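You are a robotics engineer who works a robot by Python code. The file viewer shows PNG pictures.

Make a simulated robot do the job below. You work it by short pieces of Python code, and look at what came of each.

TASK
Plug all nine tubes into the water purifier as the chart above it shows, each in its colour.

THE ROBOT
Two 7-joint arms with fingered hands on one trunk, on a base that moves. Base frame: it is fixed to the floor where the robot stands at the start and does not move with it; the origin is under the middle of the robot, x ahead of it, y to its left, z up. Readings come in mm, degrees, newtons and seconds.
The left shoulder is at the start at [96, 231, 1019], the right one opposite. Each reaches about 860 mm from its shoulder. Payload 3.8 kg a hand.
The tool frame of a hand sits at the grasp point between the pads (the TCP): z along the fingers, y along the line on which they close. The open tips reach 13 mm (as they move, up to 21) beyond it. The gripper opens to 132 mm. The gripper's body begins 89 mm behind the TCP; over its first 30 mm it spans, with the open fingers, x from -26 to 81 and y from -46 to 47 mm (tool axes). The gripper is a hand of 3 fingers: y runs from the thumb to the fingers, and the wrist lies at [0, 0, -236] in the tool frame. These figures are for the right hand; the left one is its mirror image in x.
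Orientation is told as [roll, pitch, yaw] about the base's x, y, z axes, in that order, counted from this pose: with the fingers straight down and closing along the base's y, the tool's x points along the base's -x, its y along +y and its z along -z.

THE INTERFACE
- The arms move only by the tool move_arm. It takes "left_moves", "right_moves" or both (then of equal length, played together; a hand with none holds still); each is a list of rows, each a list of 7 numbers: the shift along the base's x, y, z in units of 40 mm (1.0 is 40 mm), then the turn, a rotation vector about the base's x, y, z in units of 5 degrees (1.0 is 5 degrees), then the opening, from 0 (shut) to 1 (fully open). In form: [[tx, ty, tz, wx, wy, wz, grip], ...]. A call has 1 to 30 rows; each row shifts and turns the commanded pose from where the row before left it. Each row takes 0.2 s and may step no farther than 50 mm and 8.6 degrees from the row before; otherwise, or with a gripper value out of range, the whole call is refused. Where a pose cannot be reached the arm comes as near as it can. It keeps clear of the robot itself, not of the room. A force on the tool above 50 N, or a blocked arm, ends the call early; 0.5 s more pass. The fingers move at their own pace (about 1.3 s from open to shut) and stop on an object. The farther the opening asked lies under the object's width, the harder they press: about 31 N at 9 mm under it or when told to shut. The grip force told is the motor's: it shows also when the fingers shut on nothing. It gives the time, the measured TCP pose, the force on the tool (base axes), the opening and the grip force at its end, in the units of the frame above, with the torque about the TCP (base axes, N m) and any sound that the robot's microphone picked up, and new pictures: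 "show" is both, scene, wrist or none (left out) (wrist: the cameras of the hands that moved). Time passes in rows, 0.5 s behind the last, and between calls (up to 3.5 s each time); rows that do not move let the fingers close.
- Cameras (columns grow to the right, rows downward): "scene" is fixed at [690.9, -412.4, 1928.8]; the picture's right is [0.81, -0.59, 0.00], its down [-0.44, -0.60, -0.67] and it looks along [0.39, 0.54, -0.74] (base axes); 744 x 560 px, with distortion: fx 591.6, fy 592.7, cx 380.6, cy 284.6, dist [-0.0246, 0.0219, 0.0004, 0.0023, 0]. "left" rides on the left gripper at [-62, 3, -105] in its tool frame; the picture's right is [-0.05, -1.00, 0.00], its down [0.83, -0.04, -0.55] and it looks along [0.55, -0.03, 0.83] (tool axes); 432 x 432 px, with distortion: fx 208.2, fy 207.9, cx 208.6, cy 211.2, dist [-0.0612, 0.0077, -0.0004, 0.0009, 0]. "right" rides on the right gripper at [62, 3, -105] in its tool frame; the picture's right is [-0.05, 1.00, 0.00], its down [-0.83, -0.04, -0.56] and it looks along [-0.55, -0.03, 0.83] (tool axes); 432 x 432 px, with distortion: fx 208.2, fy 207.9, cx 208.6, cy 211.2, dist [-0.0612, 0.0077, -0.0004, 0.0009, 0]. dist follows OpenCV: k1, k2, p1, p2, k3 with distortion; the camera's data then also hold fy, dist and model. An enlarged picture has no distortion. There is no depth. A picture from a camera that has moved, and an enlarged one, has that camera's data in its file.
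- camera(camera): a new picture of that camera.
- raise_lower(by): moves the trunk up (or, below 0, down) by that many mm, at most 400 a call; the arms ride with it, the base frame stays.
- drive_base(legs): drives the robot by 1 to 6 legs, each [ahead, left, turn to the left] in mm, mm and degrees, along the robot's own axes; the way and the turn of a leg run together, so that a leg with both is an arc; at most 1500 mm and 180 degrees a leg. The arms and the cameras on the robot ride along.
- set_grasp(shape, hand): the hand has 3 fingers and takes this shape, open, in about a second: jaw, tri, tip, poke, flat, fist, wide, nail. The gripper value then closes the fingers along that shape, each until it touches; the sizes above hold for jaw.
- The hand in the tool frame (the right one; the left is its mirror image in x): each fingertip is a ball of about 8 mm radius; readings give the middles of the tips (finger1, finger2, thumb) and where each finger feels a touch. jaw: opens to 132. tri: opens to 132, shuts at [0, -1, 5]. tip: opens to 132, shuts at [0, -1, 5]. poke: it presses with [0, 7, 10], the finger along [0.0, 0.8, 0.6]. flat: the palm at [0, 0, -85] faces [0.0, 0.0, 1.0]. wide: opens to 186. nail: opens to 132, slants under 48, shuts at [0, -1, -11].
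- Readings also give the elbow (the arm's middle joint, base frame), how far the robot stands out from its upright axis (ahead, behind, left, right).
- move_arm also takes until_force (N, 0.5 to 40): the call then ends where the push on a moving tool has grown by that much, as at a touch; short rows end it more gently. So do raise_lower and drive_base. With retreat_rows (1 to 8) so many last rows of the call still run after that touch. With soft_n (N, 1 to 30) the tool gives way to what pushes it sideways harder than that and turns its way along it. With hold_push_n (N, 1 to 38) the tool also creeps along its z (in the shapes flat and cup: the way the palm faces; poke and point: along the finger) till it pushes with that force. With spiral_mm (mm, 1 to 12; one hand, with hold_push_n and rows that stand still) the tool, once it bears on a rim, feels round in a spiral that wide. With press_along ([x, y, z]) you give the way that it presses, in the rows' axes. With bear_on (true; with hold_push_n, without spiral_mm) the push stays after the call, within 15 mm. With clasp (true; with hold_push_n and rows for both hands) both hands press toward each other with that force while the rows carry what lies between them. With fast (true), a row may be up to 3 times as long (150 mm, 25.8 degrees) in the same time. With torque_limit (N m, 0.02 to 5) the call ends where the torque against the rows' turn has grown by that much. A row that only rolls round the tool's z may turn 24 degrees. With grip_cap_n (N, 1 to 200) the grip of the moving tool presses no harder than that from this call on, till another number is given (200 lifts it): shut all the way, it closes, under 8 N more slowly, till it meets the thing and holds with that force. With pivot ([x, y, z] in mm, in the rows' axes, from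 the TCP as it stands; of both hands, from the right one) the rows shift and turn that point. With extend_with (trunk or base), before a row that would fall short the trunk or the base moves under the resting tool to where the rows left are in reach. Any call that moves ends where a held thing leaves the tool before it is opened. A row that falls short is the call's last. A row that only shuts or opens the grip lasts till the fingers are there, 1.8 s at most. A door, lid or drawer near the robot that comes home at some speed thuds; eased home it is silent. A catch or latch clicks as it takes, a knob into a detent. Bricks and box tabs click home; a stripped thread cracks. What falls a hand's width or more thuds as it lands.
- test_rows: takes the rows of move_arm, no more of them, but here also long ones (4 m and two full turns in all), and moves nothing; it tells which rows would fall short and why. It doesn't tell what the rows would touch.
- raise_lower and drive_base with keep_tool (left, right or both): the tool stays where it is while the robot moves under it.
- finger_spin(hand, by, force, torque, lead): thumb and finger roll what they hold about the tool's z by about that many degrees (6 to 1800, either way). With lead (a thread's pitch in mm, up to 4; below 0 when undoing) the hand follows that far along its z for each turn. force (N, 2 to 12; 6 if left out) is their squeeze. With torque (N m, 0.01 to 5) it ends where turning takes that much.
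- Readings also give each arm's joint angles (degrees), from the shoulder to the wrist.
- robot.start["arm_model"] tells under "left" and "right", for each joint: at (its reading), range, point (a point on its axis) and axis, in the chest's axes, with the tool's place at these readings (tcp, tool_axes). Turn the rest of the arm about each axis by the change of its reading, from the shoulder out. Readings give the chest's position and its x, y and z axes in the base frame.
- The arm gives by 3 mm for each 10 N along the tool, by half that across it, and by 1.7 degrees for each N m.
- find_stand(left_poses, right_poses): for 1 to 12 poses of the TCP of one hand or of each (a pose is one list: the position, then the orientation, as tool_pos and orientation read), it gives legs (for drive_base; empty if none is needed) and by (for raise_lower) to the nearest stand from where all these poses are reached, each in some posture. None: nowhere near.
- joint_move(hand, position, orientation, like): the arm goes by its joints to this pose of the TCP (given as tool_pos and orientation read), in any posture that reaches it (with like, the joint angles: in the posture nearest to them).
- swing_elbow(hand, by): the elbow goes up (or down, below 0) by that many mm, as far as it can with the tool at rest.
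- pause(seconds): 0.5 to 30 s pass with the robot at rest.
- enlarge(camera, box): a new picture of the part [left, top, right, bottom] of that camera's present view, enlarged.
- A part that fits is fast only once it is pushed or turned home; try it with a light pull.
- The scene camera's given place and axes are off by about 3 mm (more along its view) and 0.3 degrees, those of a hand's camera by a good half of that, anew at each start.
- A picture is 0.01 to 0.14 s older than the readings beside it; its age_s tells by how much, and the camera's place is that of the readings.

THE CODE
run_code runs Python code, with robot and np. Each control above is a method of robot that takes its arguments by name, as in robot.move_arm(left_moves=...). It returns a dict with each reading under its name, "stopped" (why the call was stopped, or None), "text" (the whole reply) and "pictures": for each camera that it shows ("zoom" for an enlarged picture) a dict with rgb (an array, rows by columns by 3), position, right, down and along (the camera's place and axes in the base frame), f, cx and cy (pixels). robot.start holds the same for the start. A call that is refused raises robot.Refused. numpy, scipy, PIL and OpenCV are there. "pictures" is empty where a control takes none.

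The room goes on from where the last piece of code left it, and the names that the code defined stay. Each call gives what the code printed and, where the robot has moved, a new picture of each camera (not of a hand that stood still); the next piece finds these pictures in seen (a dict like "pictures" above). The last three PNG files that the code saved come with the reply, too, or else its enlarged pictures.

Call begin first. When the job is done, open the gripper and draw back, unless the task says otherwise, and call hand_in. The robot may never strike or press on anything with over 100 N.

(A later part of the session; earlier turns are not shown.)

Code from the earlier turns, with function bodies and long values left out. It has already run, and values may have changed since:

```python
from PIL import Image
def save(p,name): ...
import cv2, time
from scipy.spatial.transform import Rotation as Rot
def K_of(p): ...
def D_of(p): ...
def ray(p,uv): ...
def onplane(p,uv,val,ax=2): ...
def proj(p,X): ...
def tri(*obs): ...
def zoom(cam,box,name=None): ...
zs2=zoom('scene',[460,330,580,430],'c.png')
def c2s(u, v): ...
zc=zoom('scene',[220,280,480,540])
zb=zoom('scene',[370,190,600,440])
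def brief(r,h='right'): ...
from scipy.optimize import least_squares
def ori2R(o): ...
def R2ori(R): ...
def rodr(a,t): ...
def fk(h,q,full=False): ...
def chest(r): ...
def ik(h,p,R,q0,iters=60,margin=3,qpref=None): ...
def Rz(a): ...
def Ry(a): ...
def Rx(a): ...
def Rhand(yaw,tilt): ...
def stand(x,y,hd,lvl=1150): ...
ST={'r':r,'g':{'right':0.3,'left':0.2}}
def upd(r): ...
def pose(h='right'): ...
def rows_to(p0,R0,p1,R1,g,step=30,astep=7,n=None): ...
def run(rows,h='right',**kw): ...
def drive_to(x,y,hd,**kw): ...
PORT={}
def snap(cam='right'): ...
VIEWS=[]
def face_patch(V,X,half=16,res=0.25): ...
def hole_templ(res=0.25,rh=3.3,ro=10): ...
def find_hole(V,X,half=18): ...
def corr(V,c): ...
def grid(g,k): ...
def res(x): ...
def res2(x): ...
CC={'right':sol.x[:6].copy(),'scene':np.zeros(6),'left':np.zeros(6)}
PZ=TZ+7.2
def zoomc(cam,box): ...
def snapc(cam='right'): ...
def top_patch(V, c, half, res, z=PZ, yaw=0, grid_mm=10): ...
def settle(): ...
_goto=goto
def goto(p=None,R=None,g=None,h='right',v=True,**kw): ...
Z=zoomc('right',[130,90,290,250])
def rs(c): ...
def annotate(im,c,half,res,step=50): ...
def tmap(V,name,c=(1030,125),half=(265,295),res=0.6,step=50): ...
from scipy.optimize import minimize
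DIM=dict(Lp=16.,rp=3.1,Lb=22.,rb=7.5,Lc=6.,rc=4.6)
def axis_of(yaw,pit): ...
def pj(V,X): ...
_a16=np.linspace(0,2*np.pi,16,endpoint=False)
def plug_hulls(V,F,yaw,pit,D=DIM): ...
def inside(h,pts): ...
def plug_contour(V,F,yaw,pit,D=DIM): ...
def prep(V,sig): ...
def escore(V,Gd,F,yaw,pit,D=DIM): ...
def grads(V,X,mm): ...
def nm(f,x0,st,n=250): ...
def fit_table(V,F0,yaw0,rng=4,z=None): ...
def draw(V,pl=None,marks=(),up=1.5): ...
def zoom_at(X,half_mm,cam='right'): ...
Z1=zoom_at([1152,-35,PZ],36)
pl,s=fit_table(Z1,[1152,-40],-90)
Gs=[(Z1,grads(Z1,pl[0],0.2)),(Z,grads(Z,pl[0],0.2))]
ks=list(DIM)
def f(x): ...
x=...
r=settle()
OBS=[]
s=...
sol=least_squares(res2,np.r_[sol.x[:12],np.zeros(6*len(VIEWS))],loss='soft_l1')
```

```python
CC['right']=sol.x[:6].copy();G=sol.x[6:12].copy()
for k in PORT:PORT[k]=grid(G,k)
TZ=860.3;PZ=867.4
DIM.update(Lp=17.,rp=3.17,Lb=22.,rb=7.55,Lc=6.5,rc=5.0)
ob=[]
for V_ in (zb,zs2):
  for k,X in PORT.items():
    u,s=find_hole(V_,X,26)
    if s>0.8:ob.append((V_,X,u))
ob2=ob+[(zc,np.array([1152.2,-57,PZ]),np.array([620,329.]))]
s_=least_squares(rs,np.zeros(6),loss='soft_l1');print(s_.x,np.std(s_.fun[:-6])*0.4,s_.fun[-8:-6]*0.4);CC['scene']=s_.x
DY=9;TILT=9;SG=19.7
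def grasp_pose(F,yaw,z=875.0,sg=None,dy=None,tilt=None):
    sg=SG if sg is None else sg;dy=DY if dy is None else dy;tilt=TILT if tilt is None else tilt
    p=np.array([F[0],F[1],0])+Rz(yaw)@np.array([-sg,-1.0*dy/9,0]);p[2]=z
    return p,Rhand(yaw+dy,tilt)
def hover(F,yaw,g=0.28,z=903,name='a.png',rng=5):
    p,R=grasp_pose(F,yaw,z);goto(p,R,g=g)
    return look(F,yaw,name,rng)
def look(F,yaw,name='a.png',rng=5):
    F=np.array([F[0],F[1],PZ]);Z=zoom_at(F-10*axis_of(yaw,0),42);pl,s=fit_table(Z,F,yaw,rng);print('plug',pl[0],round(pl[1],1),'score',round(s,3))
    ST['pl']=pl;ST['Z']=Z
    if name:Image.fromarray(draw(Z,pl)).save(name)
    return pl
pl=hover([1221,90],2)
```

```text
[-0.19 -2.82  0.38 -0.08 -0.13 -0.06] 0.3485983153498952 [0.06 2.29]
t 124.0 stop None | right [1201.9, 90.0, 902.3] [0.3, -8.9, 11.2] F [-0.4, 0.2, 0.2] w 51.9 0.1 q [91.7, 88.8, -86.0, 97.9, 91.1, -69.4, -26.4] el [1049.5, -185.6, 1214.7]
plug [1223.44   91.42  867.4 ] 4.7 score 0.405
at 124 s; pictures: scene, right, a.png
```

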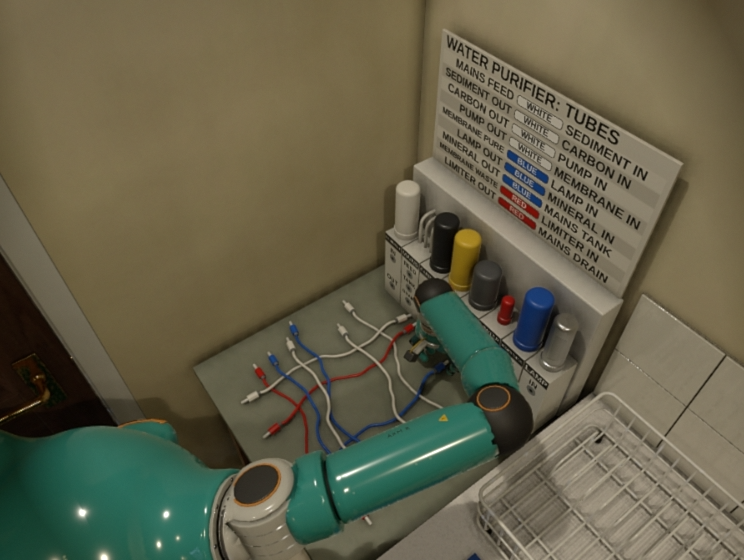

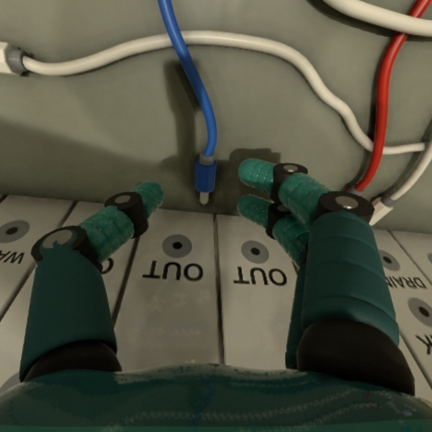

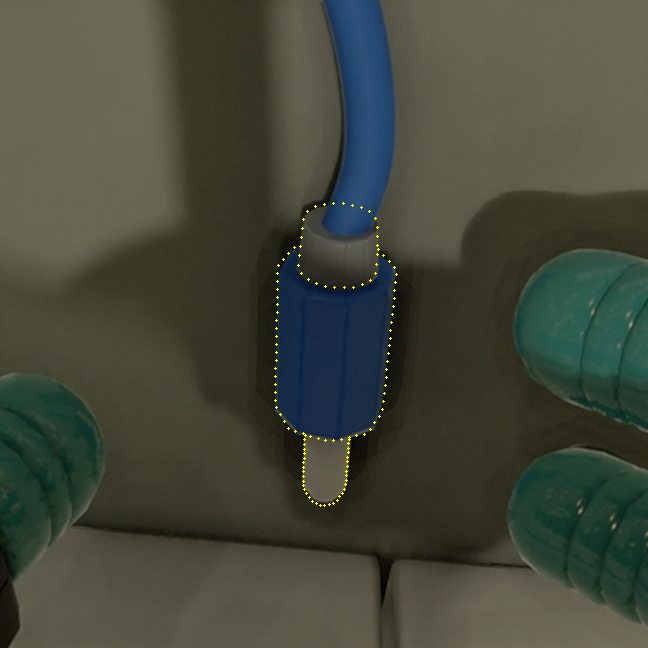

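```python
def touch(r): return [l for l in r['text'].split('\n') if l.startswith('right_touch') or 'sound' in l or 'heard' in l]
def descend(pl,g=0.24,**kw):
    p,R=grasp_pose(pl[0],pl[1],**kw)
    goto(p+[0,0,16],R,g=g,v=False)
    r=goto(p,R,step=3,until_force=4)
    return p,R
def close(cap=15):
    r=run([[0,0,0,0,0,0,0]]*3,grip_cap_n=cap);r=settle();brief(r);print(r['right_fingertips'],touch(r));return r
def lift(dz=25):
    r=goto(pose()[0]+[0,0,dz],step=5);print(r['right_fingertips'],touch(r));return r
p,R=descend(pl);print(p)
close(15)
Za=zoom_at(pl[0]-10*axis_of(pl[1],0),36)
lift(30)
Zb=zoom_at(pl[0]-10*axis_of(pl[1],0)+[0,0,30],36)
Image.fromarray(np.hstack([draw(Za,pl),draw(Zb,(pl[0]+[0,0,30],pl[1],0))])).save('a.png')
```

```text
t 127.6 stop None | right [1203.9, 89.9, 876.8] [-0.1, -9.1, 13.6] F [1.0, -0.2, 1.6] w 31.9 0.0 q [89.0, 87.3, -86.5, 97.1, 89.3, -66.2, -28.0] el [1054.7, -179.0, 1204.9]
[1203.88   88.81  875.  ]
t 130.1 stop None | right [1203.9, 90.6, 878.3] [-0.1, -9.1, 13.6] F [0.6, 0.9, 2.2] w 6.1 4.8 q [89.0, 87.3, -86.5, 97.2, 89.3, -66.3, -28.0] el [1054.7, -179.0, 1204.9]
[[11.1, 9.1, 6.0], [-11.8, 11.5, 5.3], [0.2, -13.4, 3.7]] ['right_touch: [[11.9, 4.3, 9.2], [-10.6, 5.6, 8.2], [1.0, -6.9, 7.0]]']
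t 132.5 stop None | right [1203.4, 90.0, 906.0] [-0.2, -9.1, 13.6] F [-0.4, 0.1, -0.4] w 5.0 4.8 q [91.1, 88.9, -84.8, 97.9, 90.9, -69.9, -28.8] el [1051.4, -183.4, 1212.8]
[[11.8, 10.1, 6.3], [-11.8, 11.5, 5.3], [-0.1, -13.8, 3.5]] ['right_touch: [[10.8, 3.7, 7.4], [-11.0, 6.4, 8.7], [0.4, -7.3, 6.9]]']
at 133 s; pictures: scene, right, a.png
```

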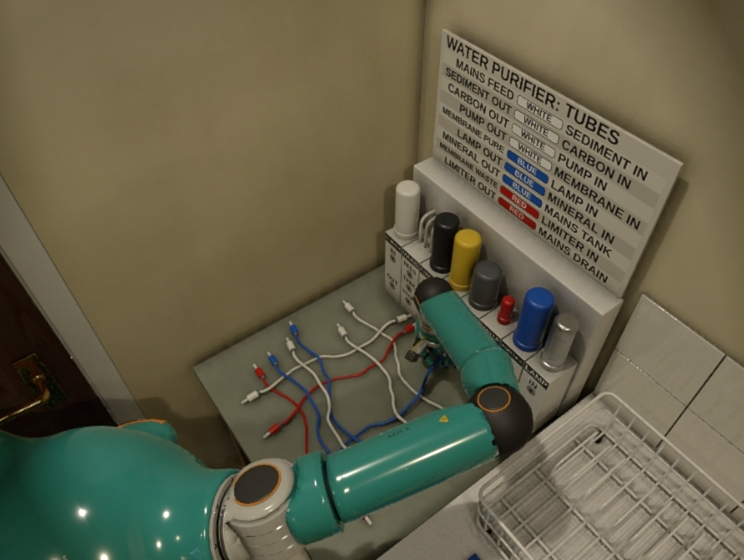

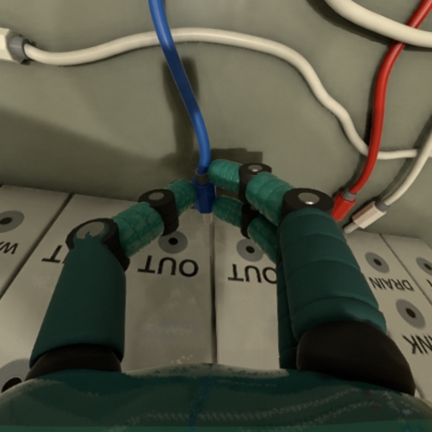

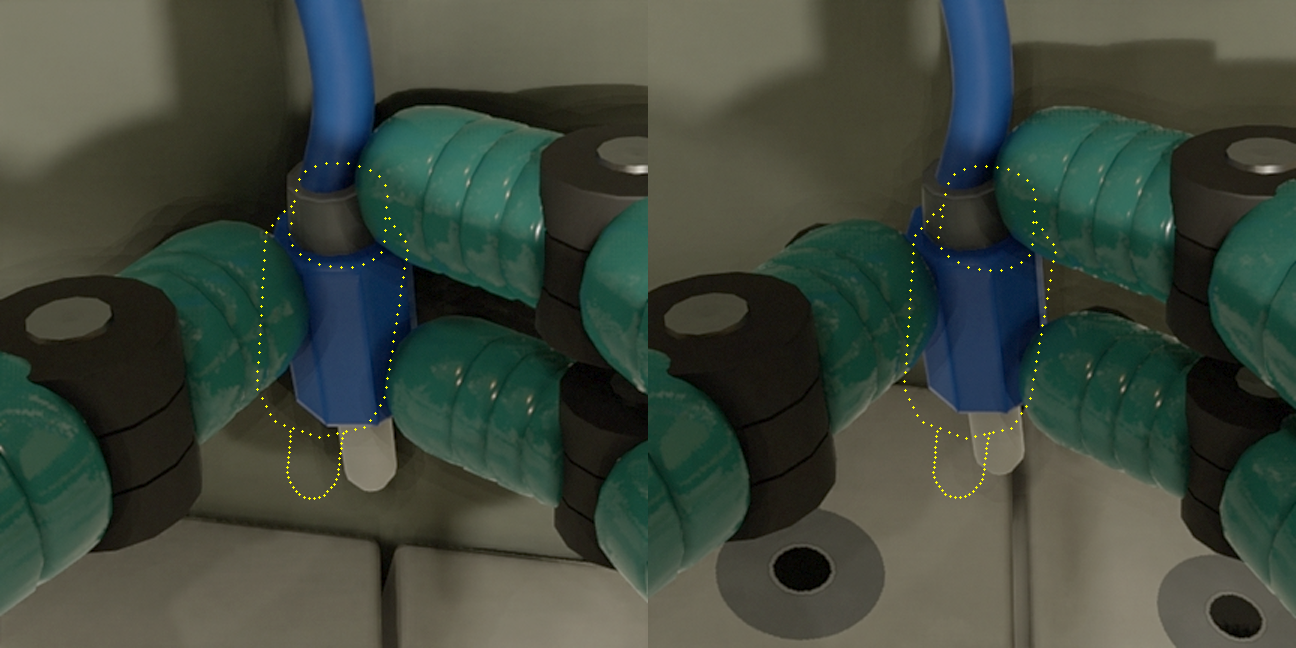

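```python
def fit_free(Vs,pl0,prior=None,nstart=6,span=(3,12,10),seed=0):
    F0,y0,p0=pl0;C0=F0-8*axis_of(y0,p0)
    mk=lambda x:(np.array(x[:3])+8*axis_of(x[3],x[4]),x[3],x[4])
    rg=np.random.default_rng(seed);Gs=[grads(V,C0,0.6) for V in Vs]
    def f(x):
        e=-sum(escore(V,g,*mk(x)) for V,g in zip(Vs,Gs))/len(Vs)
        return e+(prior(*mk(x)) if prior else 0)
    x0=np.r_[C0,y0,p0];sc=np.array([span[0]]*3+list(span[1:]))
    c=sorted([(f(x),i,x) for i,x in enumerate([x0]+list(x0+rg.uniform(-1,1,(900,5))*sc))],key=lambda a:a[0])
    c=sorted([nm(f,x,[1,1,1,3,3],150) for _,_,x in c[:nstart]],key=lambda s:s.fun)
    Gs[:]=[grads(V,C0,0.22) for V in Vs]
    c=sorted([nm(f,nm(f,s.x,[.5,.5,.5,2,2],200).x,[.5,.5,1,1,3],200) for s in c[:3]],key=lambda s:s.fun)
    return mk(c[0].x),-c[0].fun,[np.round(s.x,1) for s in c]
def rel_report(pl):
    p,R=pose();a=axis_of(pl[1],pl[2]);e1=np.cross([0,0,1.],a);e1/=np.linalg.norm(e1);e2=np.cross(a,e1)
    for n,t in zip(['rear','front','thumb'],ST['r']['right_fingertips']):
        d=p+R@np.array(t)-pl[0];print('  ',n,'s %.1f left %.1f up %.1f  r %.1f'%(-d@a,d@e1,d@e2,np.hypot(d@e1,d@e2)))
t0=time.time()
g0=(pl[0]+[0,2,28],20,-8)
pl2,s,c=fit_free([Zb],g0);print(pl2,s,c,time.time()-t0);rel_report(pl2)
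Zs=zoom_at(pl2[0]-8*axis_of(*pl2[1:]),45,'scene')
Image.fromarray(draw(Zb,pl2)).save('a.png');Image.fromarray(draw(Zs,pl2,up=1)).save('b.png')
```

```text
(array([1223.19,   93.95,  893.43]), np.float64(15.816876350894496), np.float64(-0.6475440109485397)) 0.25500504493570647 [array([1215.5,   91.8,  893.5,   15.8,   -0.6]), array([1215. ,   91.7,  894. ,   15.8,   -0.9]), array([1215.6,   91.8,  893.3,   15.9,   -0.5])] 2.761902093887329
   rear s 30.4 left 12.1 up 4.1  r 12.8
   front s 7.3 left 12.6 up 9.1  r 15.5
   thumb s 20.1 left -12.2 up 9.0  r 15.2
at 133 s; pictures: a.png, b.png
```

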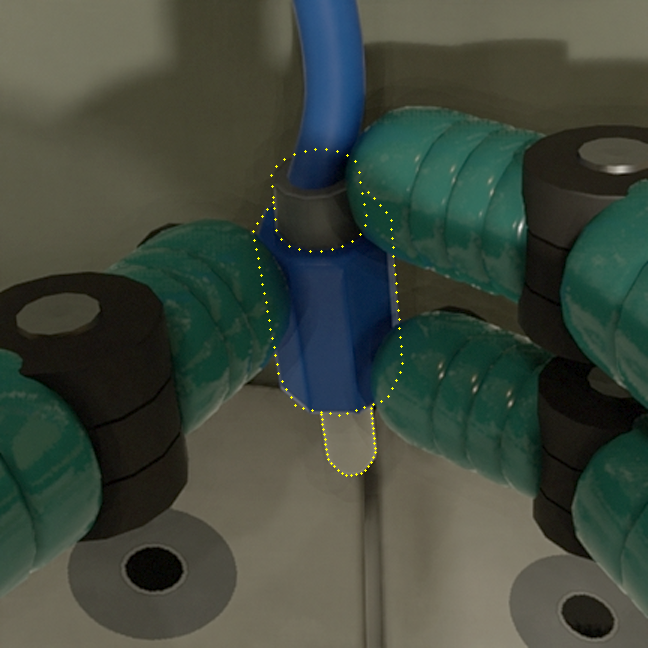

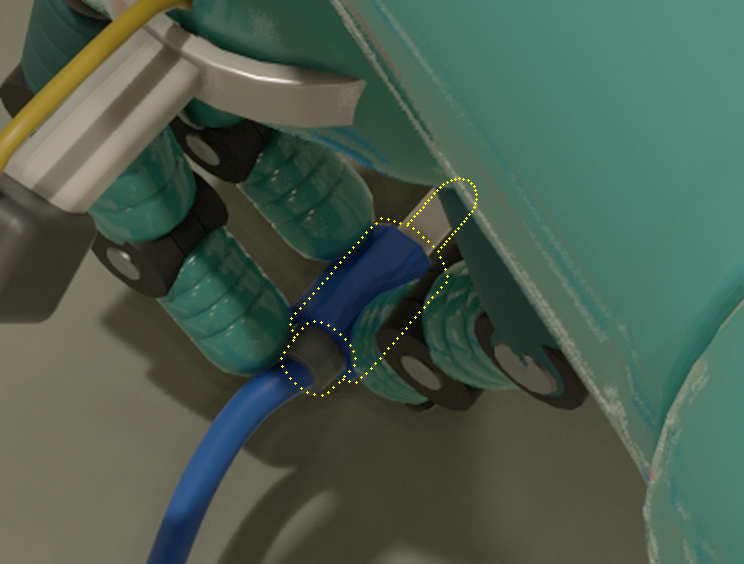

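```python
DIM['Lc']=5.5
def set_hold(pl):
    p,R=pose();ST['hold']=(R.T@(pl[0]-p),R.T@axis_of(pl[1],pl[2]))
def held():
    p,R=pose();f,a=ST['hold'];a=R@a
    return (p+R@f,np.degrees(np.arctan2(a[1],a[0])),np.degrees(np.arcsin(a[2])))
def hand_for(tip,yaw=0.24,pit=0,roll=0):
    f,a=ST['hold'];A=axis_of(yaw,pit)
    # hand with level y axis (roll 0) whose plug axis is A
    def e(x):return Rhand(x[0],x[1])@a-A
    x=least_squares(e,[yaw,10]).x;R=Rot.from_rotvec(A*np.radians(roll)).as_matrix()@Rhand(*x)
    return np.array(tip)-A*DIM['Lp']-R@f,R,x
def ball_prior(F,yaw,pit):
    p,R=pose();a=axis_of(yaw,pit);e=0
    for t in ST['r']['right_fingertips'][1:]:
        d=p+R@np.array(t)-F;e+=(np.linalg.norm(np.cross(d,a))-15.0)**2
    return 0.002*e
def refit(name='a.png',marks=(),span=(2,6,8),half=36):
    g=held();Z=zoom_at(g[0]-4*axis_of(*g[1:]),half);pl,s,c=fit_free([Z],g,prior=ball_prior,span=span)
    print('held',pl[0],'yaw %.1f pitch %.1f score %.3f'%(pl[1],pl[2],s),'tip',pl[0]+DIM['Lp']*axis_of(*pl[1:]),'moved',pl[0]-g[0]);rel_report(pl)
    set_hold(pl);ST['Z']=Z
    if name:Image.fromarray(draw(Z,pl,marks)).save(name)
    return pl
set_hold(pl2)
H=PORT['MIN_0'];print(H)
p,R,x=hand_for(H-[8,0,0]);print(p,x)
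goto(p,R,step=10,astep=3)
pl=refit(marks=[H])
```

```text
[1253.9   134.83  901.44]
[1208.63  136.23  913.79] [-2.01  9.74]
t 135.1 stop None | right [1208.6, 135.8, 913.2] [-0.1, -9.6, -1.7] F [-0.2, -0.1, -1.3] w 5.1 5.6 q [95.3, 80.0, -86.0, 90.6, 90.3, -74.6, -11.5] el [1063.9, -135.3, 1210.6]
held [1232.    135.23  899.4 ] yaw 2.5 pitch 0.4 score 0.226 tip [1248.99  135.96  899.51] moved [ 3.16  0.81 -1.4 ]
   rear s 33.6 left 11.0 up 6.5  r 12.8
   front s 10.0 left 12.1 up 10.6  r 16.1
   thumb s 23.6 left -12.2 up 10.6  r 16.2
at 135 s; pictures: scene, right, a.png
```

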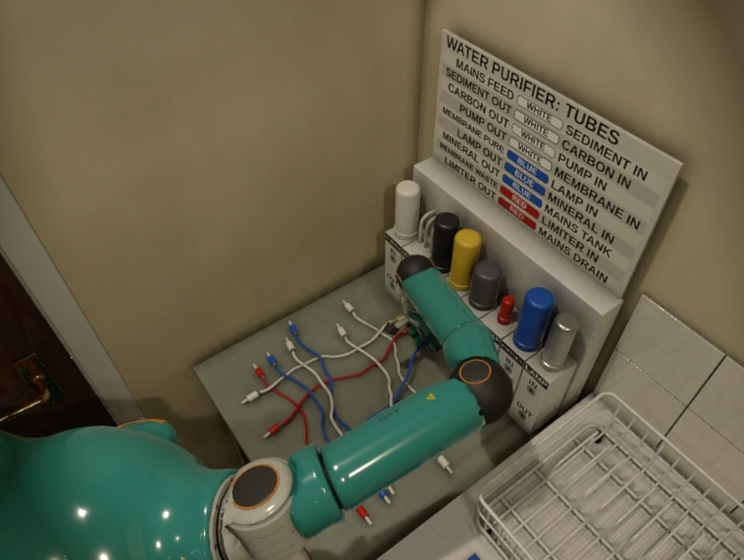

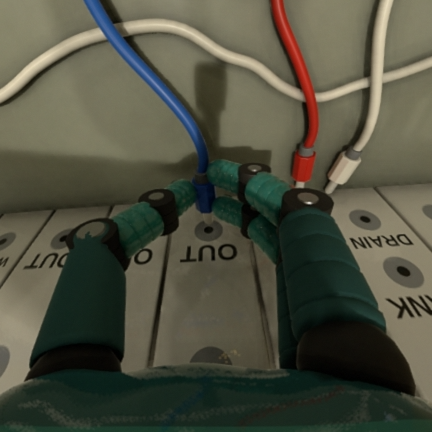

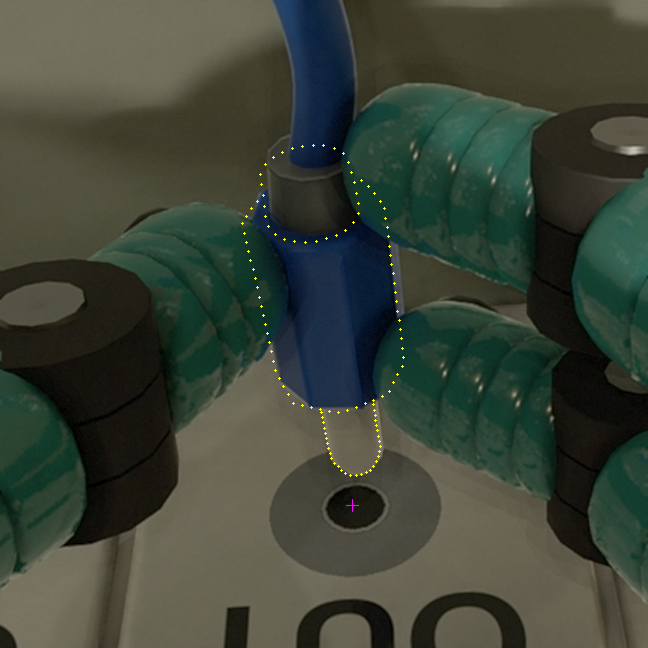

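```python
set_hold((np.array([1229.5,134.6,900.5]),1.0,-0.5))
def step_in(d,uf=3,step=1.5):
    n=max(1,int(np.ceil(np.linalg.norm(d)/step)));r=run([list(np.array(d)/n/40)+[0,0,0,0]]*n,until_force=uf);s=r['stopped'];tx=r['text'];F=r['right_force']
    r=settle();print('stop' if s else 'free',r['right_tool_pos'],r['right_orientation'],'F',F,r['right_mean force'],'w',r['right_gripper_width'],r['right_gripper_force'],'depth %.1f'%(held()[0][0]+DIM['Lp']-H[0]),[l for l in tx.split('\n') if 'sound' in l or 'hear' in l or 'click' in l]);return s
ims=[]
for d in ([7,0,0.5],[5,0,0],[5,0,0]):
    s=step_in(d);ims.append(draw(zoom_at(H-[12,0,0],34),None,[H],up=1.2))
    if s:break
Image.fromarray(np.hstack(ims)).save('a.png')
```

```text
free [1215.5, 135.0, 914.0] [-0.1, -9.6, -1.7] F [0.2, -0.4, 0.2] [-0.29, -0.01, -0.08] w 5.0 5.0 depth -0.5 []
free [1220.6, 135.7, 913.3] [-0.1, -9.6, -1.7] F [-0.3, 0.6, -0.9] [-0.45, 0.09, -1.19] w 5.0 5.3 depth 4.6 []
stop [1223.4, 135.0, 916.0] [-0.1, -9.6, -1.7] F [-0.4, 0.3, -0.2] [0.13, 0.33, -0.01] w 0.1 15.2 depth 7.4 []
at 142 s; pictures: scene, right, a.png
```

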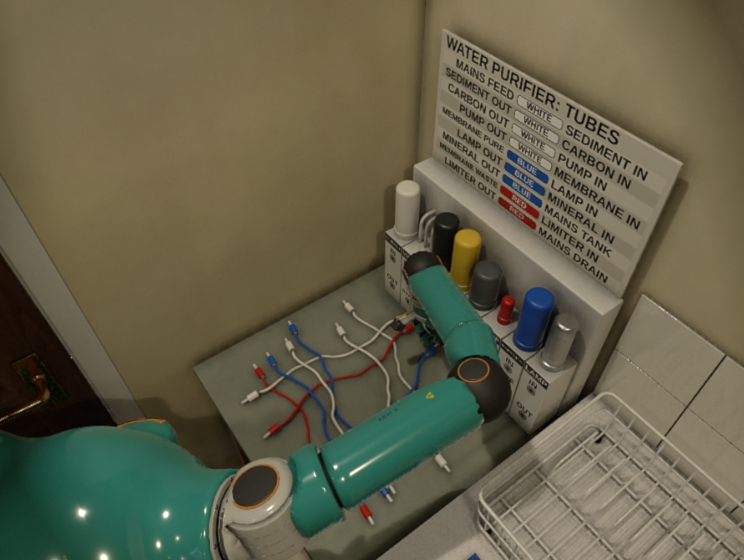

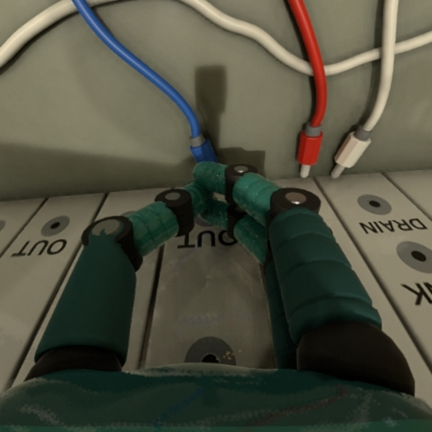

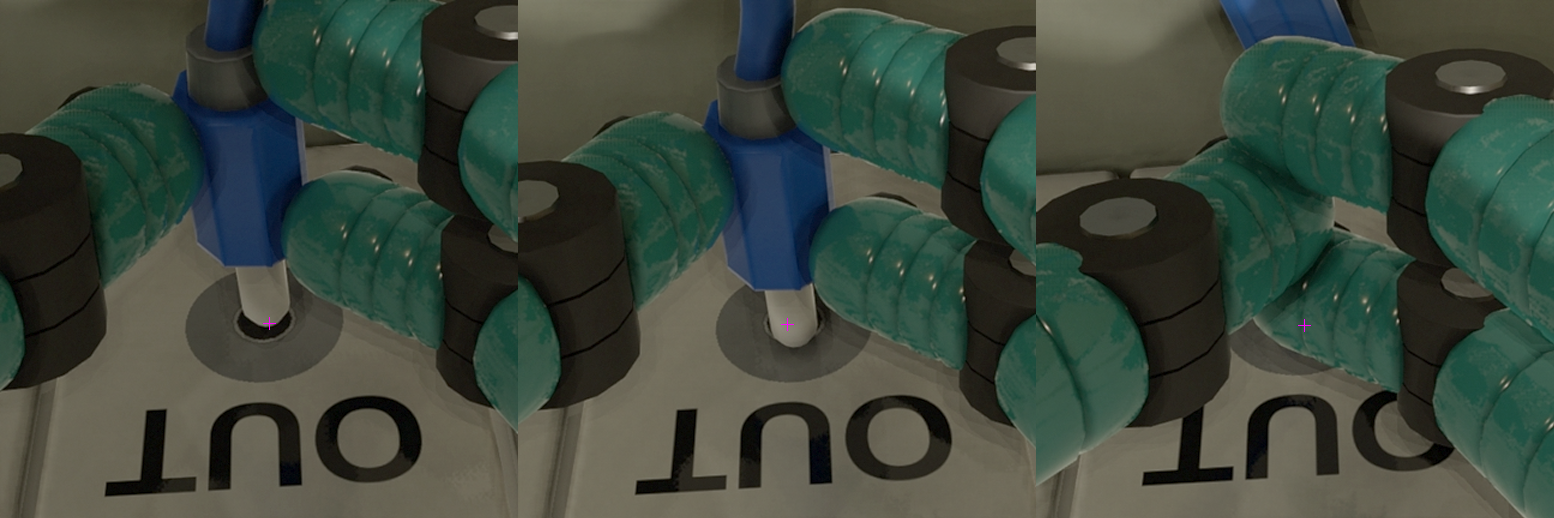

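```python
print(ST['r']['text'][-900:])
goto([1190,125,915],Rhand(10,9),g=0.3)
V_=snapc();im,P=top_patch(V_,[1205,125],50,0.2);annotate(im,[1205,125],50,0.2,10).save('b.png')
r=upd(robot.set_grasp(shape='nail',hand='right'));goto(g=0.28)
```

```text
width: 27.1
left_gripper_force: 0.0
left_shape: jaw
left_fingertips: [[-12.0, 21.7, 4.4], [11.6, 20.4, 4.7], [0.1, -22.5, 3.2]]
left_joint angles: [-4.6, 1.5, 0.6, 32.4, -14.8, 5.3, 9.6]
left_elbow: [324.7, 188.0, 833.9]
right_tool_pos: [1223.4, 135.0, 916.0]
right_orientation: [-0.1, -9.6, -1.7]
right_force: [-0.5, -0.5, 0.4]
right_mean force: [0.13, 0.33, -0.01]
right_ft_torque: [0.0, 0.02, 0.02]
right_gripper_width: 0.1
right_gripper_force: 15.2
right_shape: tip
right_fingertips: [[11.8, 1.7, 3.1], [-11.6, 2.0, 4.6], [0.1, -2.7, 1.5]]
right_joint angles: [95.0, 79.2, -85.6, 86.9, 90.8, -74.8, -14.5]
right_elbow: [1065.2, -130.6, 1205.0]
trunk travel left (down, up): [-448.0, 34.0]
robot x, y, heading: [542.2, 45.8, 44.4]
stands out: [595.0, 280.0, 309.0, 563.0]
chest position: [549.3, 51.9, 1151.7]
chest axes: [[0.6901, 0.6717, -0.2696], [-0.6975, 0.7166, 0.0], [0.1932, 0.188, 0.963]]
t 143.5 stop None | right [1190.4, 125.0, 913.8] [0.0, -9.0, 10.1] F [0.2, 0.1, -1.4] w 39.0 0.1 q [93.7, 83.9, -84.6, 96.6, 90.4, -73.0, -21.3] el [1059.0, -157.3, 1213.0]
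t 147.5 stop None | right [1190.5, 125.0, 913.8] [0.0, -9.0, 10.1] F [-1.2, -0.4, 0.0] w 37.4 0.1 q [93.7, 83.9, -84.6, 96.6, 90.4, -73.0, -21.3] el [1059.0, -157.3, 1213.0]
at 148 s; pictures: scene, right, b.png
```

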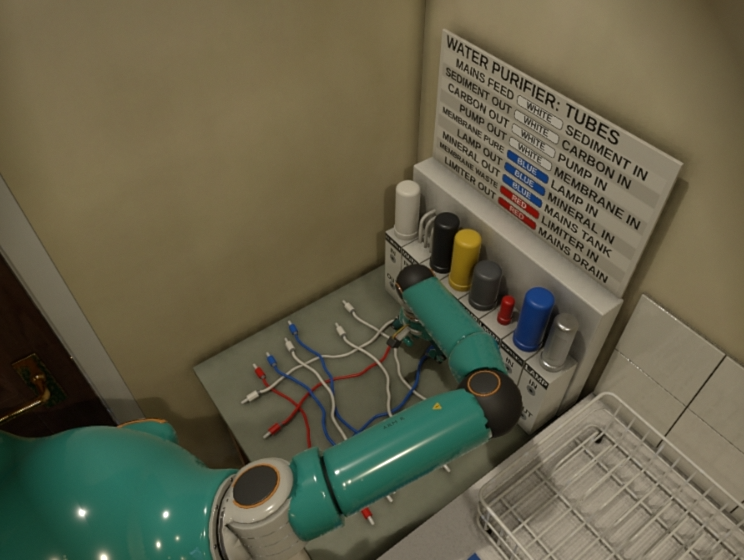

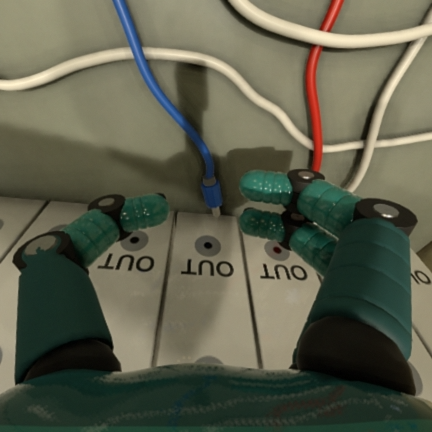

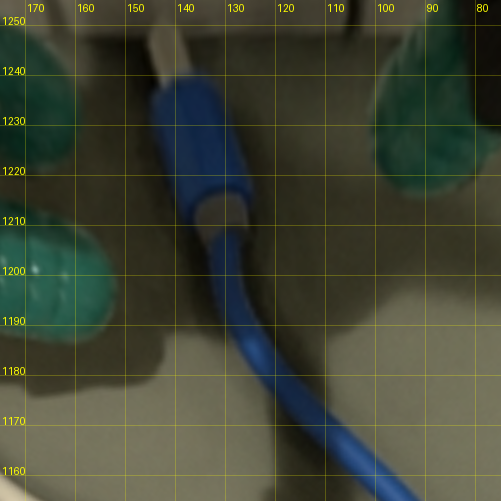

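```python
TZ=861.2;PZ=868.5
pl=look([1235,139],17,None)
p,R=grasp_pose(pl[0],pl[1],z=872,dy=-2,tilt=6,sg=19)
goto(p+[0,0,10],R,g=0.2,step=8)
r=goto(p+[0,0,-16],until_force=3,step=2)
print(r['right_fingertips'],r['right_mean force'],touch(r))
Za=zoom_at(pl[0]-10*axis_of(pl[1],0),36);Image.fromarray(draw(Za,pl)).save('a.png')
```

```text
plug [1234.13  138.38  868.5 ] 17.6 score 0.404
t 149.6 stop None | right [1214.7, 133.2, 881.6] [-0.2, -6.1, 15.2] F [-0.4, -0.8, -0.2] w 26.2 0.1 q [90.3, 78.7, -84.5, 85.7, 93.3, -71.1, -33.6] el [1064.6, -131.7, 1191.1]
t 153.0 stop stopped in row 13 (right hand): the force on the tool changed by as much as was asked; the commanded pose now lies on the row's line, as far along as the tool got | right [1217.5, 132.1, 858.2] [-0.2, -6.0, 15.2] F [-0.1, -0.1, 1.5] w 26.5 0.1 q [87.9, 77.2, -84.6, 84.4, 92.3, -68.8, -33.8] el [1067.2, -130.7, 1181.4]
t 153.5 stop stopped in row 13 (right hand): the force on the tool changed by as much as was asked; the commanded pose now lies on the row's line, as far along as the tool got | right [1217.6, 131.9, 858.3] [-0.2, -6.1, 15.2] F [0.3, -0.8, 1.3] w 26.7 0.0 q [87.9, 77.3, -84.6, 84.4, 92.3, -68.7, -33.8] el [1067.2, -130.7, 1181.4]
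[[11.4, 21.3, -10.7], [-12.4, 20.7, -11.2], [0.2, -22.9, -12.3]] [-0.76, -0.23, 1.06] ['right_touch: [[16.3, 16.2, -3.1], -, -]']
at 153 s; pictures: scene, right, a.png
```

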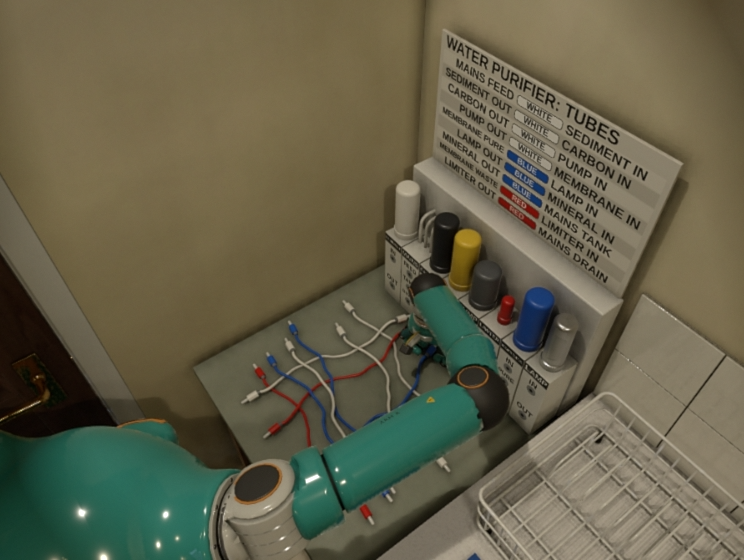

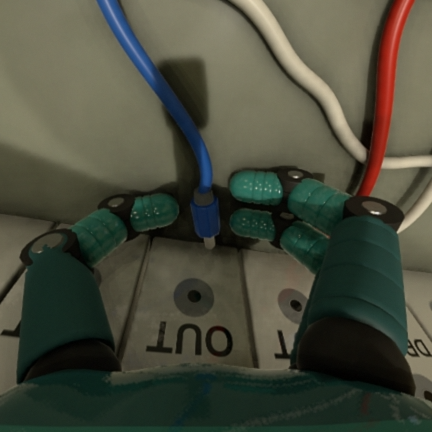

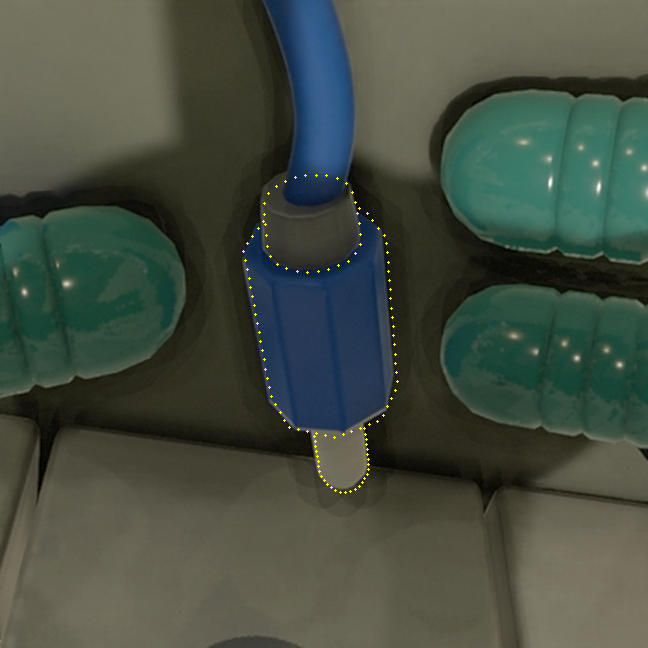

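```python
r=run([[0,0,0,0,0,0,0]]*6,grip_cap_n=5,hold_push_n=3);r=settle();brief(r);print(r['right_fingertips'],touch(r))
Za=zoom_at(pl[0]-10*axis_of(pl[1],0),36)
close(20)
Zb=zoom_at(pl[0]-10*axis_of(pl[1],0),36);p0=pose()[0]
goto(p0+[-6,0,30],step=6);r=ST['r'];print(r['right_fingertips'],touch(r));d=pose()[0]-p0
Zc=zoom_at(pl[0]+d-10*axis_of(pl[1],0),36)
Image.fromarray(np.hstack([draw(Za,pl,up=1.2),draw(Zb,pl,up=1.2),draw(Zc,(pl[0]+d,pl[1],0),up=1.2)])).save('a.png')
```

```text
t 156.7 stop None | right [1217.9, 131.7, 857.7] [-0.2, -6.1, 15.2] F [-0.3, -0.7, 3.0] w 8.5 5.1 q [87.7, 77.3, -84.5, 84.3, 92.2, -68.7, -33.8] el [1067.2, -130.7, 1181.4]
[[12.0, 6.9, -11.1], [-11.7, 13.3, -9.6], [-0.3, -17.5, -11.8]] ['right_touch: [[12.5, 4.9, -6.5], [-12.5, 7.2, -8.7], [0.7, -9.9, -11.1]]']
t 158.0 stop None | right [1217.8, 131.9, 857.8] [-0.2, -6.1, 15.2] F [-0.1, 0.5, 2.4] w 7.1 19.9 q [87.8, 77.2, -84.5, 84.3, 92.2, -68.7, -33.7] el [1067.2, -130.7, 1181.4]
[[12.0, 6.9, -11.1], [-12.1, 12.2, -11.1], [0.1, -15.2, -11.8]] ['right_touch: [[11.7, 3.0, -9.1], [-13.7, 6.3, -9.8], [1.1, -8.4, -11.2]]']
t 160.1 stop None | right [1212.7, 132.3, 887.0] [-0.2, -6.1, 15.2] F [-0.7, 0.1, 0.2] w 6.7 19.7 q [90.0, 79.1, -83.1, 86.9, 92.8, -72.1, -32.7] el [1063.5, -136.0, 1194.6]
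[[12.0, 6.9, -11.1], [-12.1, 12.2, -11.1], [0.1, -15.2, -11.8]] ['right_touch: [[10.8, 2.0, -10.6], [-12.2, 6.4, -9.3], [0.9, -9.6, -11.9]]']
at 160 s; pictures: scene, right, a.png
```

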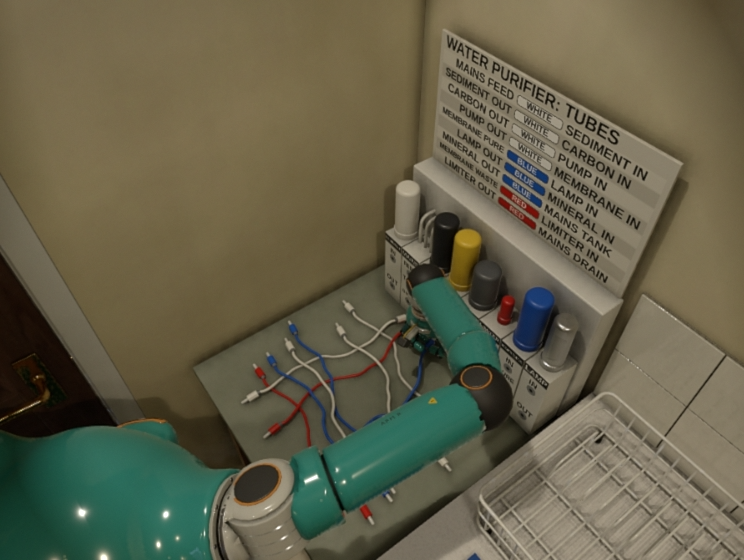

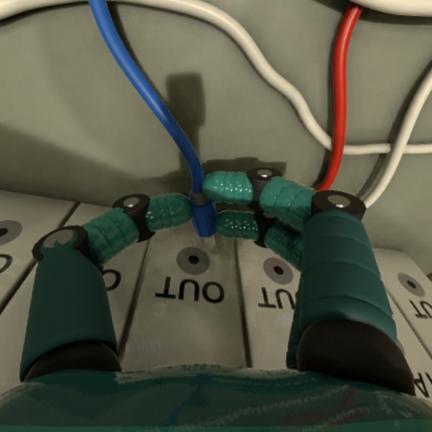

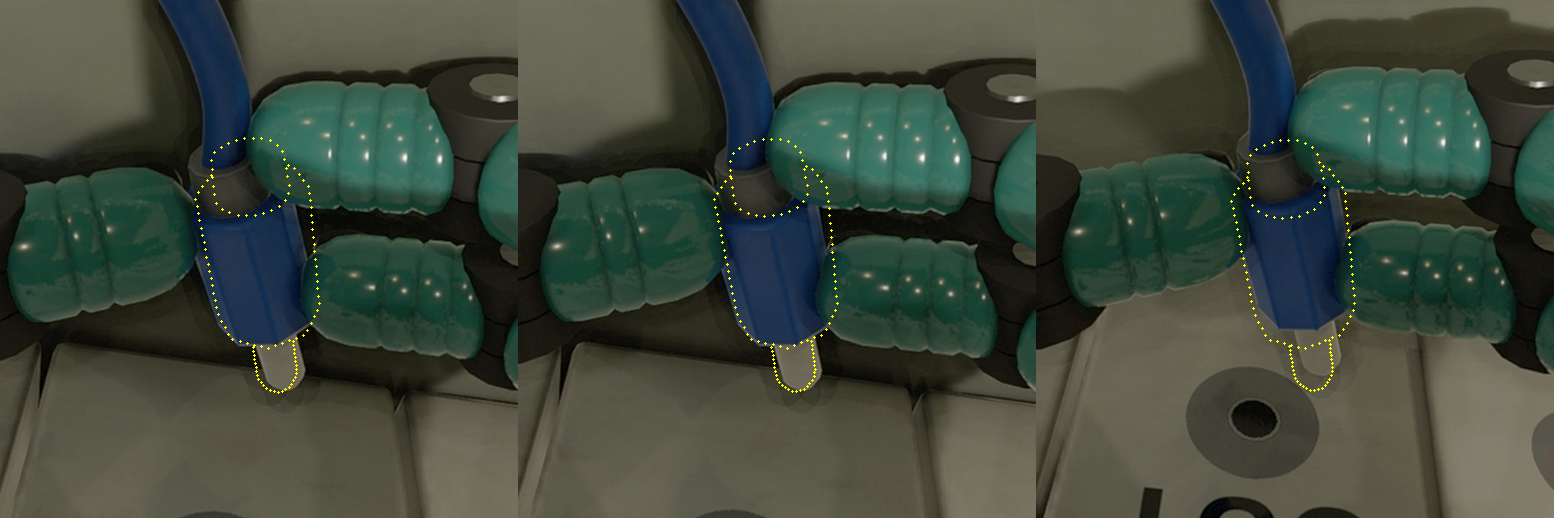

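```python
TZ=860.0;PZ=867.3
def teal(V):
    I=cv2.GaussianBlur(V['rgb'].astype(np.float32),(0,0),1.5)+2
    m=(I[...,1]>1.35*I[...,0])&(I[...,1]>0.95*I[...,2])
    return cv2.dilate(cv2.morphologyEx(m.astype(np.uint8),cv2.MORPH_OPEN,np.ones((7,7),np.uint8)),np.ones((7,7),np.uint8))>0
def grads(V,X,mm):
    g=prep(V,max(0.8,mm*V['f']/np.linalg.norm(X-V['position'])))
    return (np.ascontiguousarray(g[...,:3]),np.ascontiguousarray(g[...,3:]),1-cv2.GaussianBlur(teal(V).astype(np.float32),(0,0),1.5))
def escore(V,Gd,F,yaw,pit,D=DIM):
    p,n=plug_contour(V,F,yaw,pit,D);p=p.astype(np.float32)
    gx,gy,w=[cv2.remap(g,p[None,:,0],p[None,:,1],cv2.INTER_LINEAR)[0] for g in Gd]
    gn=np.linalg.norm(gx*n[:,:1]+gy*n[:,1:],axis=1);gt=np.linalg.norm(-gx*n[:,1:]+gy*n[:,:1],axis=1)
    return np.mean(w*(np.sqrt(gn+0.003)-0.5*np.sqrt(gt+0.003))+(1-w)*0.17)
UP0=2.3
def ball_prior(F,yaw,pit):
    p,R=pose();a=axis_of(yaw,pit);e1=np.cross([0,0,1.],a);e1/=np.linalg.norm(e1);e2=np.cross(a,e1)
    t=np.array(ST['r']['right_fingertips']);m=p+R@(t[1]+t[2])/2
    return 0.004*((m-F)@e2-UP0)**2
g0=(pl[0]+d+[1,0,-1.2],21,0)
pl2,s,c=fit_free([Zc],g0,span=(2,6,8));print(pl2,s,c);rel_report(pl2)
pl3,s,c=fit_free([Zc],g0,prior=ball_prior,span=(2,6,8));print(pl3,s,c);rel_report(pl3)
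set_hold(pl3)
p,R,x=hand_for([1200,110,905]);print(x);goto(p,R,step=10,astep=3)
pl3=refit();Zs=zoom_at(pl3[0]-8*axis_of(*pl3[1:]),45,'scene');Image.fromarray(draw(Zs,pl3,up=1)).save('b.png')
```

```text
(array([1228.16,  138.93,  895.39]), np.float64(21.640772790948816), np.float64(0.6314405722606071)) 0.2622863447920173 [array([1220.7,  136. ,  895.3,   21.6,    0.6]), array([1220.6,  136. ,  895.4,   21.6,    0.6]), array([1220.9,  136. ,  895.2,   21.6,    0.7])]
   rear s 29.1 left 7.9 up 1.7  r 8.1
   front s 4.6 left 10.5 up 3.9  r 11.2
   thumb s 19.8 left -15.4 up 3.6  r 15.8
(array([1226.83,  138.63,  896.61]), np.float64(21.493926000338558), np.float64(0.20451460374264974)) 0.2643019000971839 [array([1219.4,  135.7,  896.6,   21.5,    0.2]), array([1219.4,  135.7,  896.5,   21.5,    0.2]), array([1219.4,  135.7,  896.5,   21.5,    0.2])]
   rear s 27.7 left 7.6 up 0.2  r 7.6
   front s 3.3 left 10.3 up 2.7  r 10.6
   thumb s 18.5 left -15.6 up 2.2  r 15.8
[-6.07  5.87]
t 162.8 stop None | right [1167.4, 110.4, 895.3] [0.3, -5.7, -5.7] F [0.1, 0.3, -1.0] w 6.7 20.0 q [89.9, 84.9, -82.6, 100.0, 91.0, -74.0, -4.2] el [1057.1, -166.4, 1208.5]
held [1186.26  108.74  905.14] yaw 0.8 pitch 0.6 score 0.278 tip [1203.26  108.97  905.31] moved [ 3.35 -2.45  0.32]
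   rear s 31.0 left 10.2 up 0.4  r 10.2
   front s 6.6 left 12.7 up 2.5  r 13.0
   thumb s 21.8 left -13.1 up 2.0  r 13.3
at 163 s; pictures: scene, right, a.png, b.png
```

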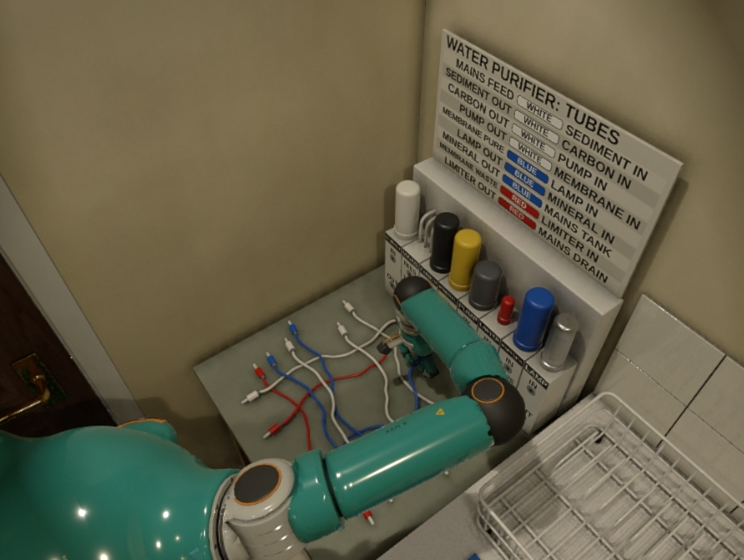

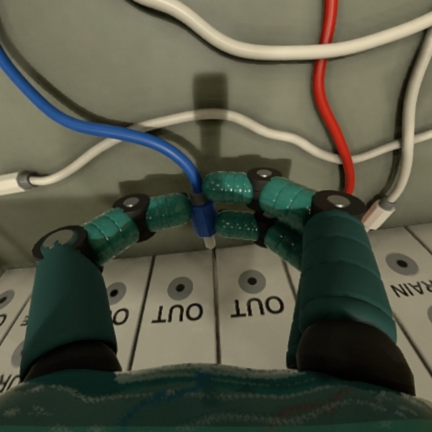

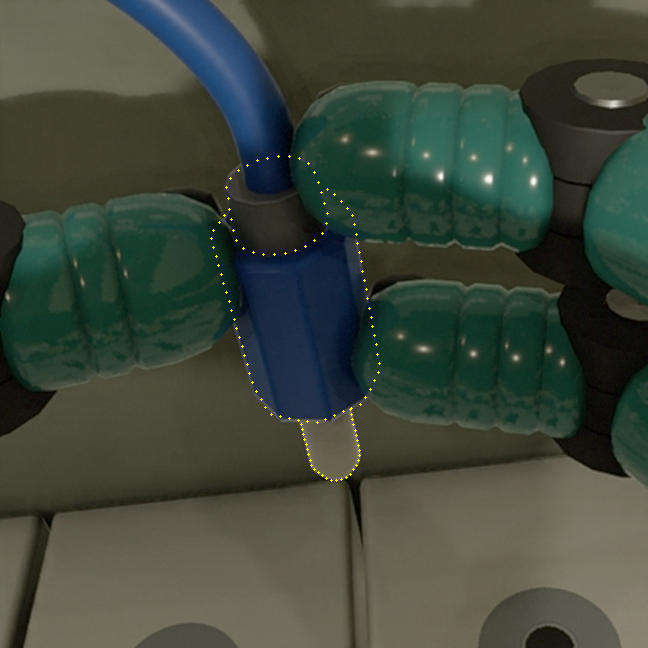

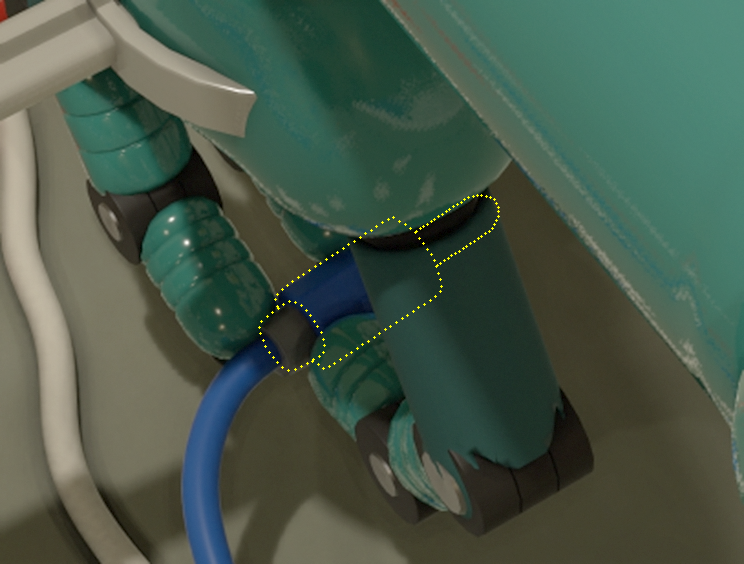

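```python
V0=robot.start['pictures']['right'];p0_,R0=np.array(robot.start['right_tool_pos']),ori2R(robot.start['right_orientation'])
def camM(V):
    U,_,Vt=np.linalg.svd(np.stack([V['right'],V['down'],V['along']],1));return U@Vt
r=robot.move_arm(right_moves=[[0,0,0,0,0,0,0]],show='wrist');V0=r['pictures']['right'];p0_,R0=np.array(r['right_tool_pos']),ori2R(r['right_orientation'])
print('nominal',R0.T@(V0['position']-p0_),R0.T@camM(V0)*100)
V0c=corr(V0,CC['right']);TC_p=R0.T@(V0c['position']-p0_);TC_R=R0.T@camM(V0c)
def tool_of(V):
    R=camM(V)@TC_R.T;return V['position']-R@TC_p,R
print(tool_of(Zc)[0],R2ori(tool_of(Zc)[1]),tool_of(ST['Z'])[0])
upd(r);_goto(pose()[0]+[20,10,0],v=True)
for i in range(6):
    r=settle();print(r['t'],r['right_tool_pos'],r['right_orientation'],r['chest position'],tool_of(snapc())[0])
```

```text
nominal [  61.3     4.07 -105.79] [[ -5.05 -83.04 -55.49]
 [ 99.87  -4.23  -2.75]
 [ -0.06 -55.56  83.15]]
[1211.01  132.98  885.67] [-0.06 -6.06 15.13] [1168.    109.28  895.6 ]
t 163.7 stop None | right [1186.7, 119.8, 895.8] [0.3, -5.6, -5.7] F [0.0, 1.1, -0.2] w 6.7 19.8 q [90.0, 82.2, -82.1, 93.9, 91.8, -74.7, -7.6] el [1061.0, -151.8, 1201.3]
164.4 [1187.7, 119.5, 896.2] [0.4, -5.8, -5.7] [549.4, 51.9, 1151.7] [1186.52  118.11  895.34]
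164.9 [1187.9, 119.5, 896.3] [0.4, -5.9, -5.7] [549.4, 51.9, 1151.7] [1186.63  118.2   895.45]
165.4 [1187.8, 119.5, 896.3] [0.4, -5.9, -5.7] [549.4, 51.9, 1151.7] [1186.63  118.2   895.45]
165.9 [1187.8, 119.5, 896.3] [0.4, -5.8, -5.7] [549.4, 51.9, 1151.7] [1186.52  118.19  895.44]
166.5 [1187.8, 119.6, 896.3] [0.4, -5.8, -5.7] [549.4, 51.9, 1151.7] [1186.52  118.19  895.44]
167.0 [1187.8, 119.6, 896.3] [0.4, -5.9, -5.7] [549.4, 51.9, 1151.7] [1186.52  118.2   895.44]
at 167 s; pictures: scene, right
```

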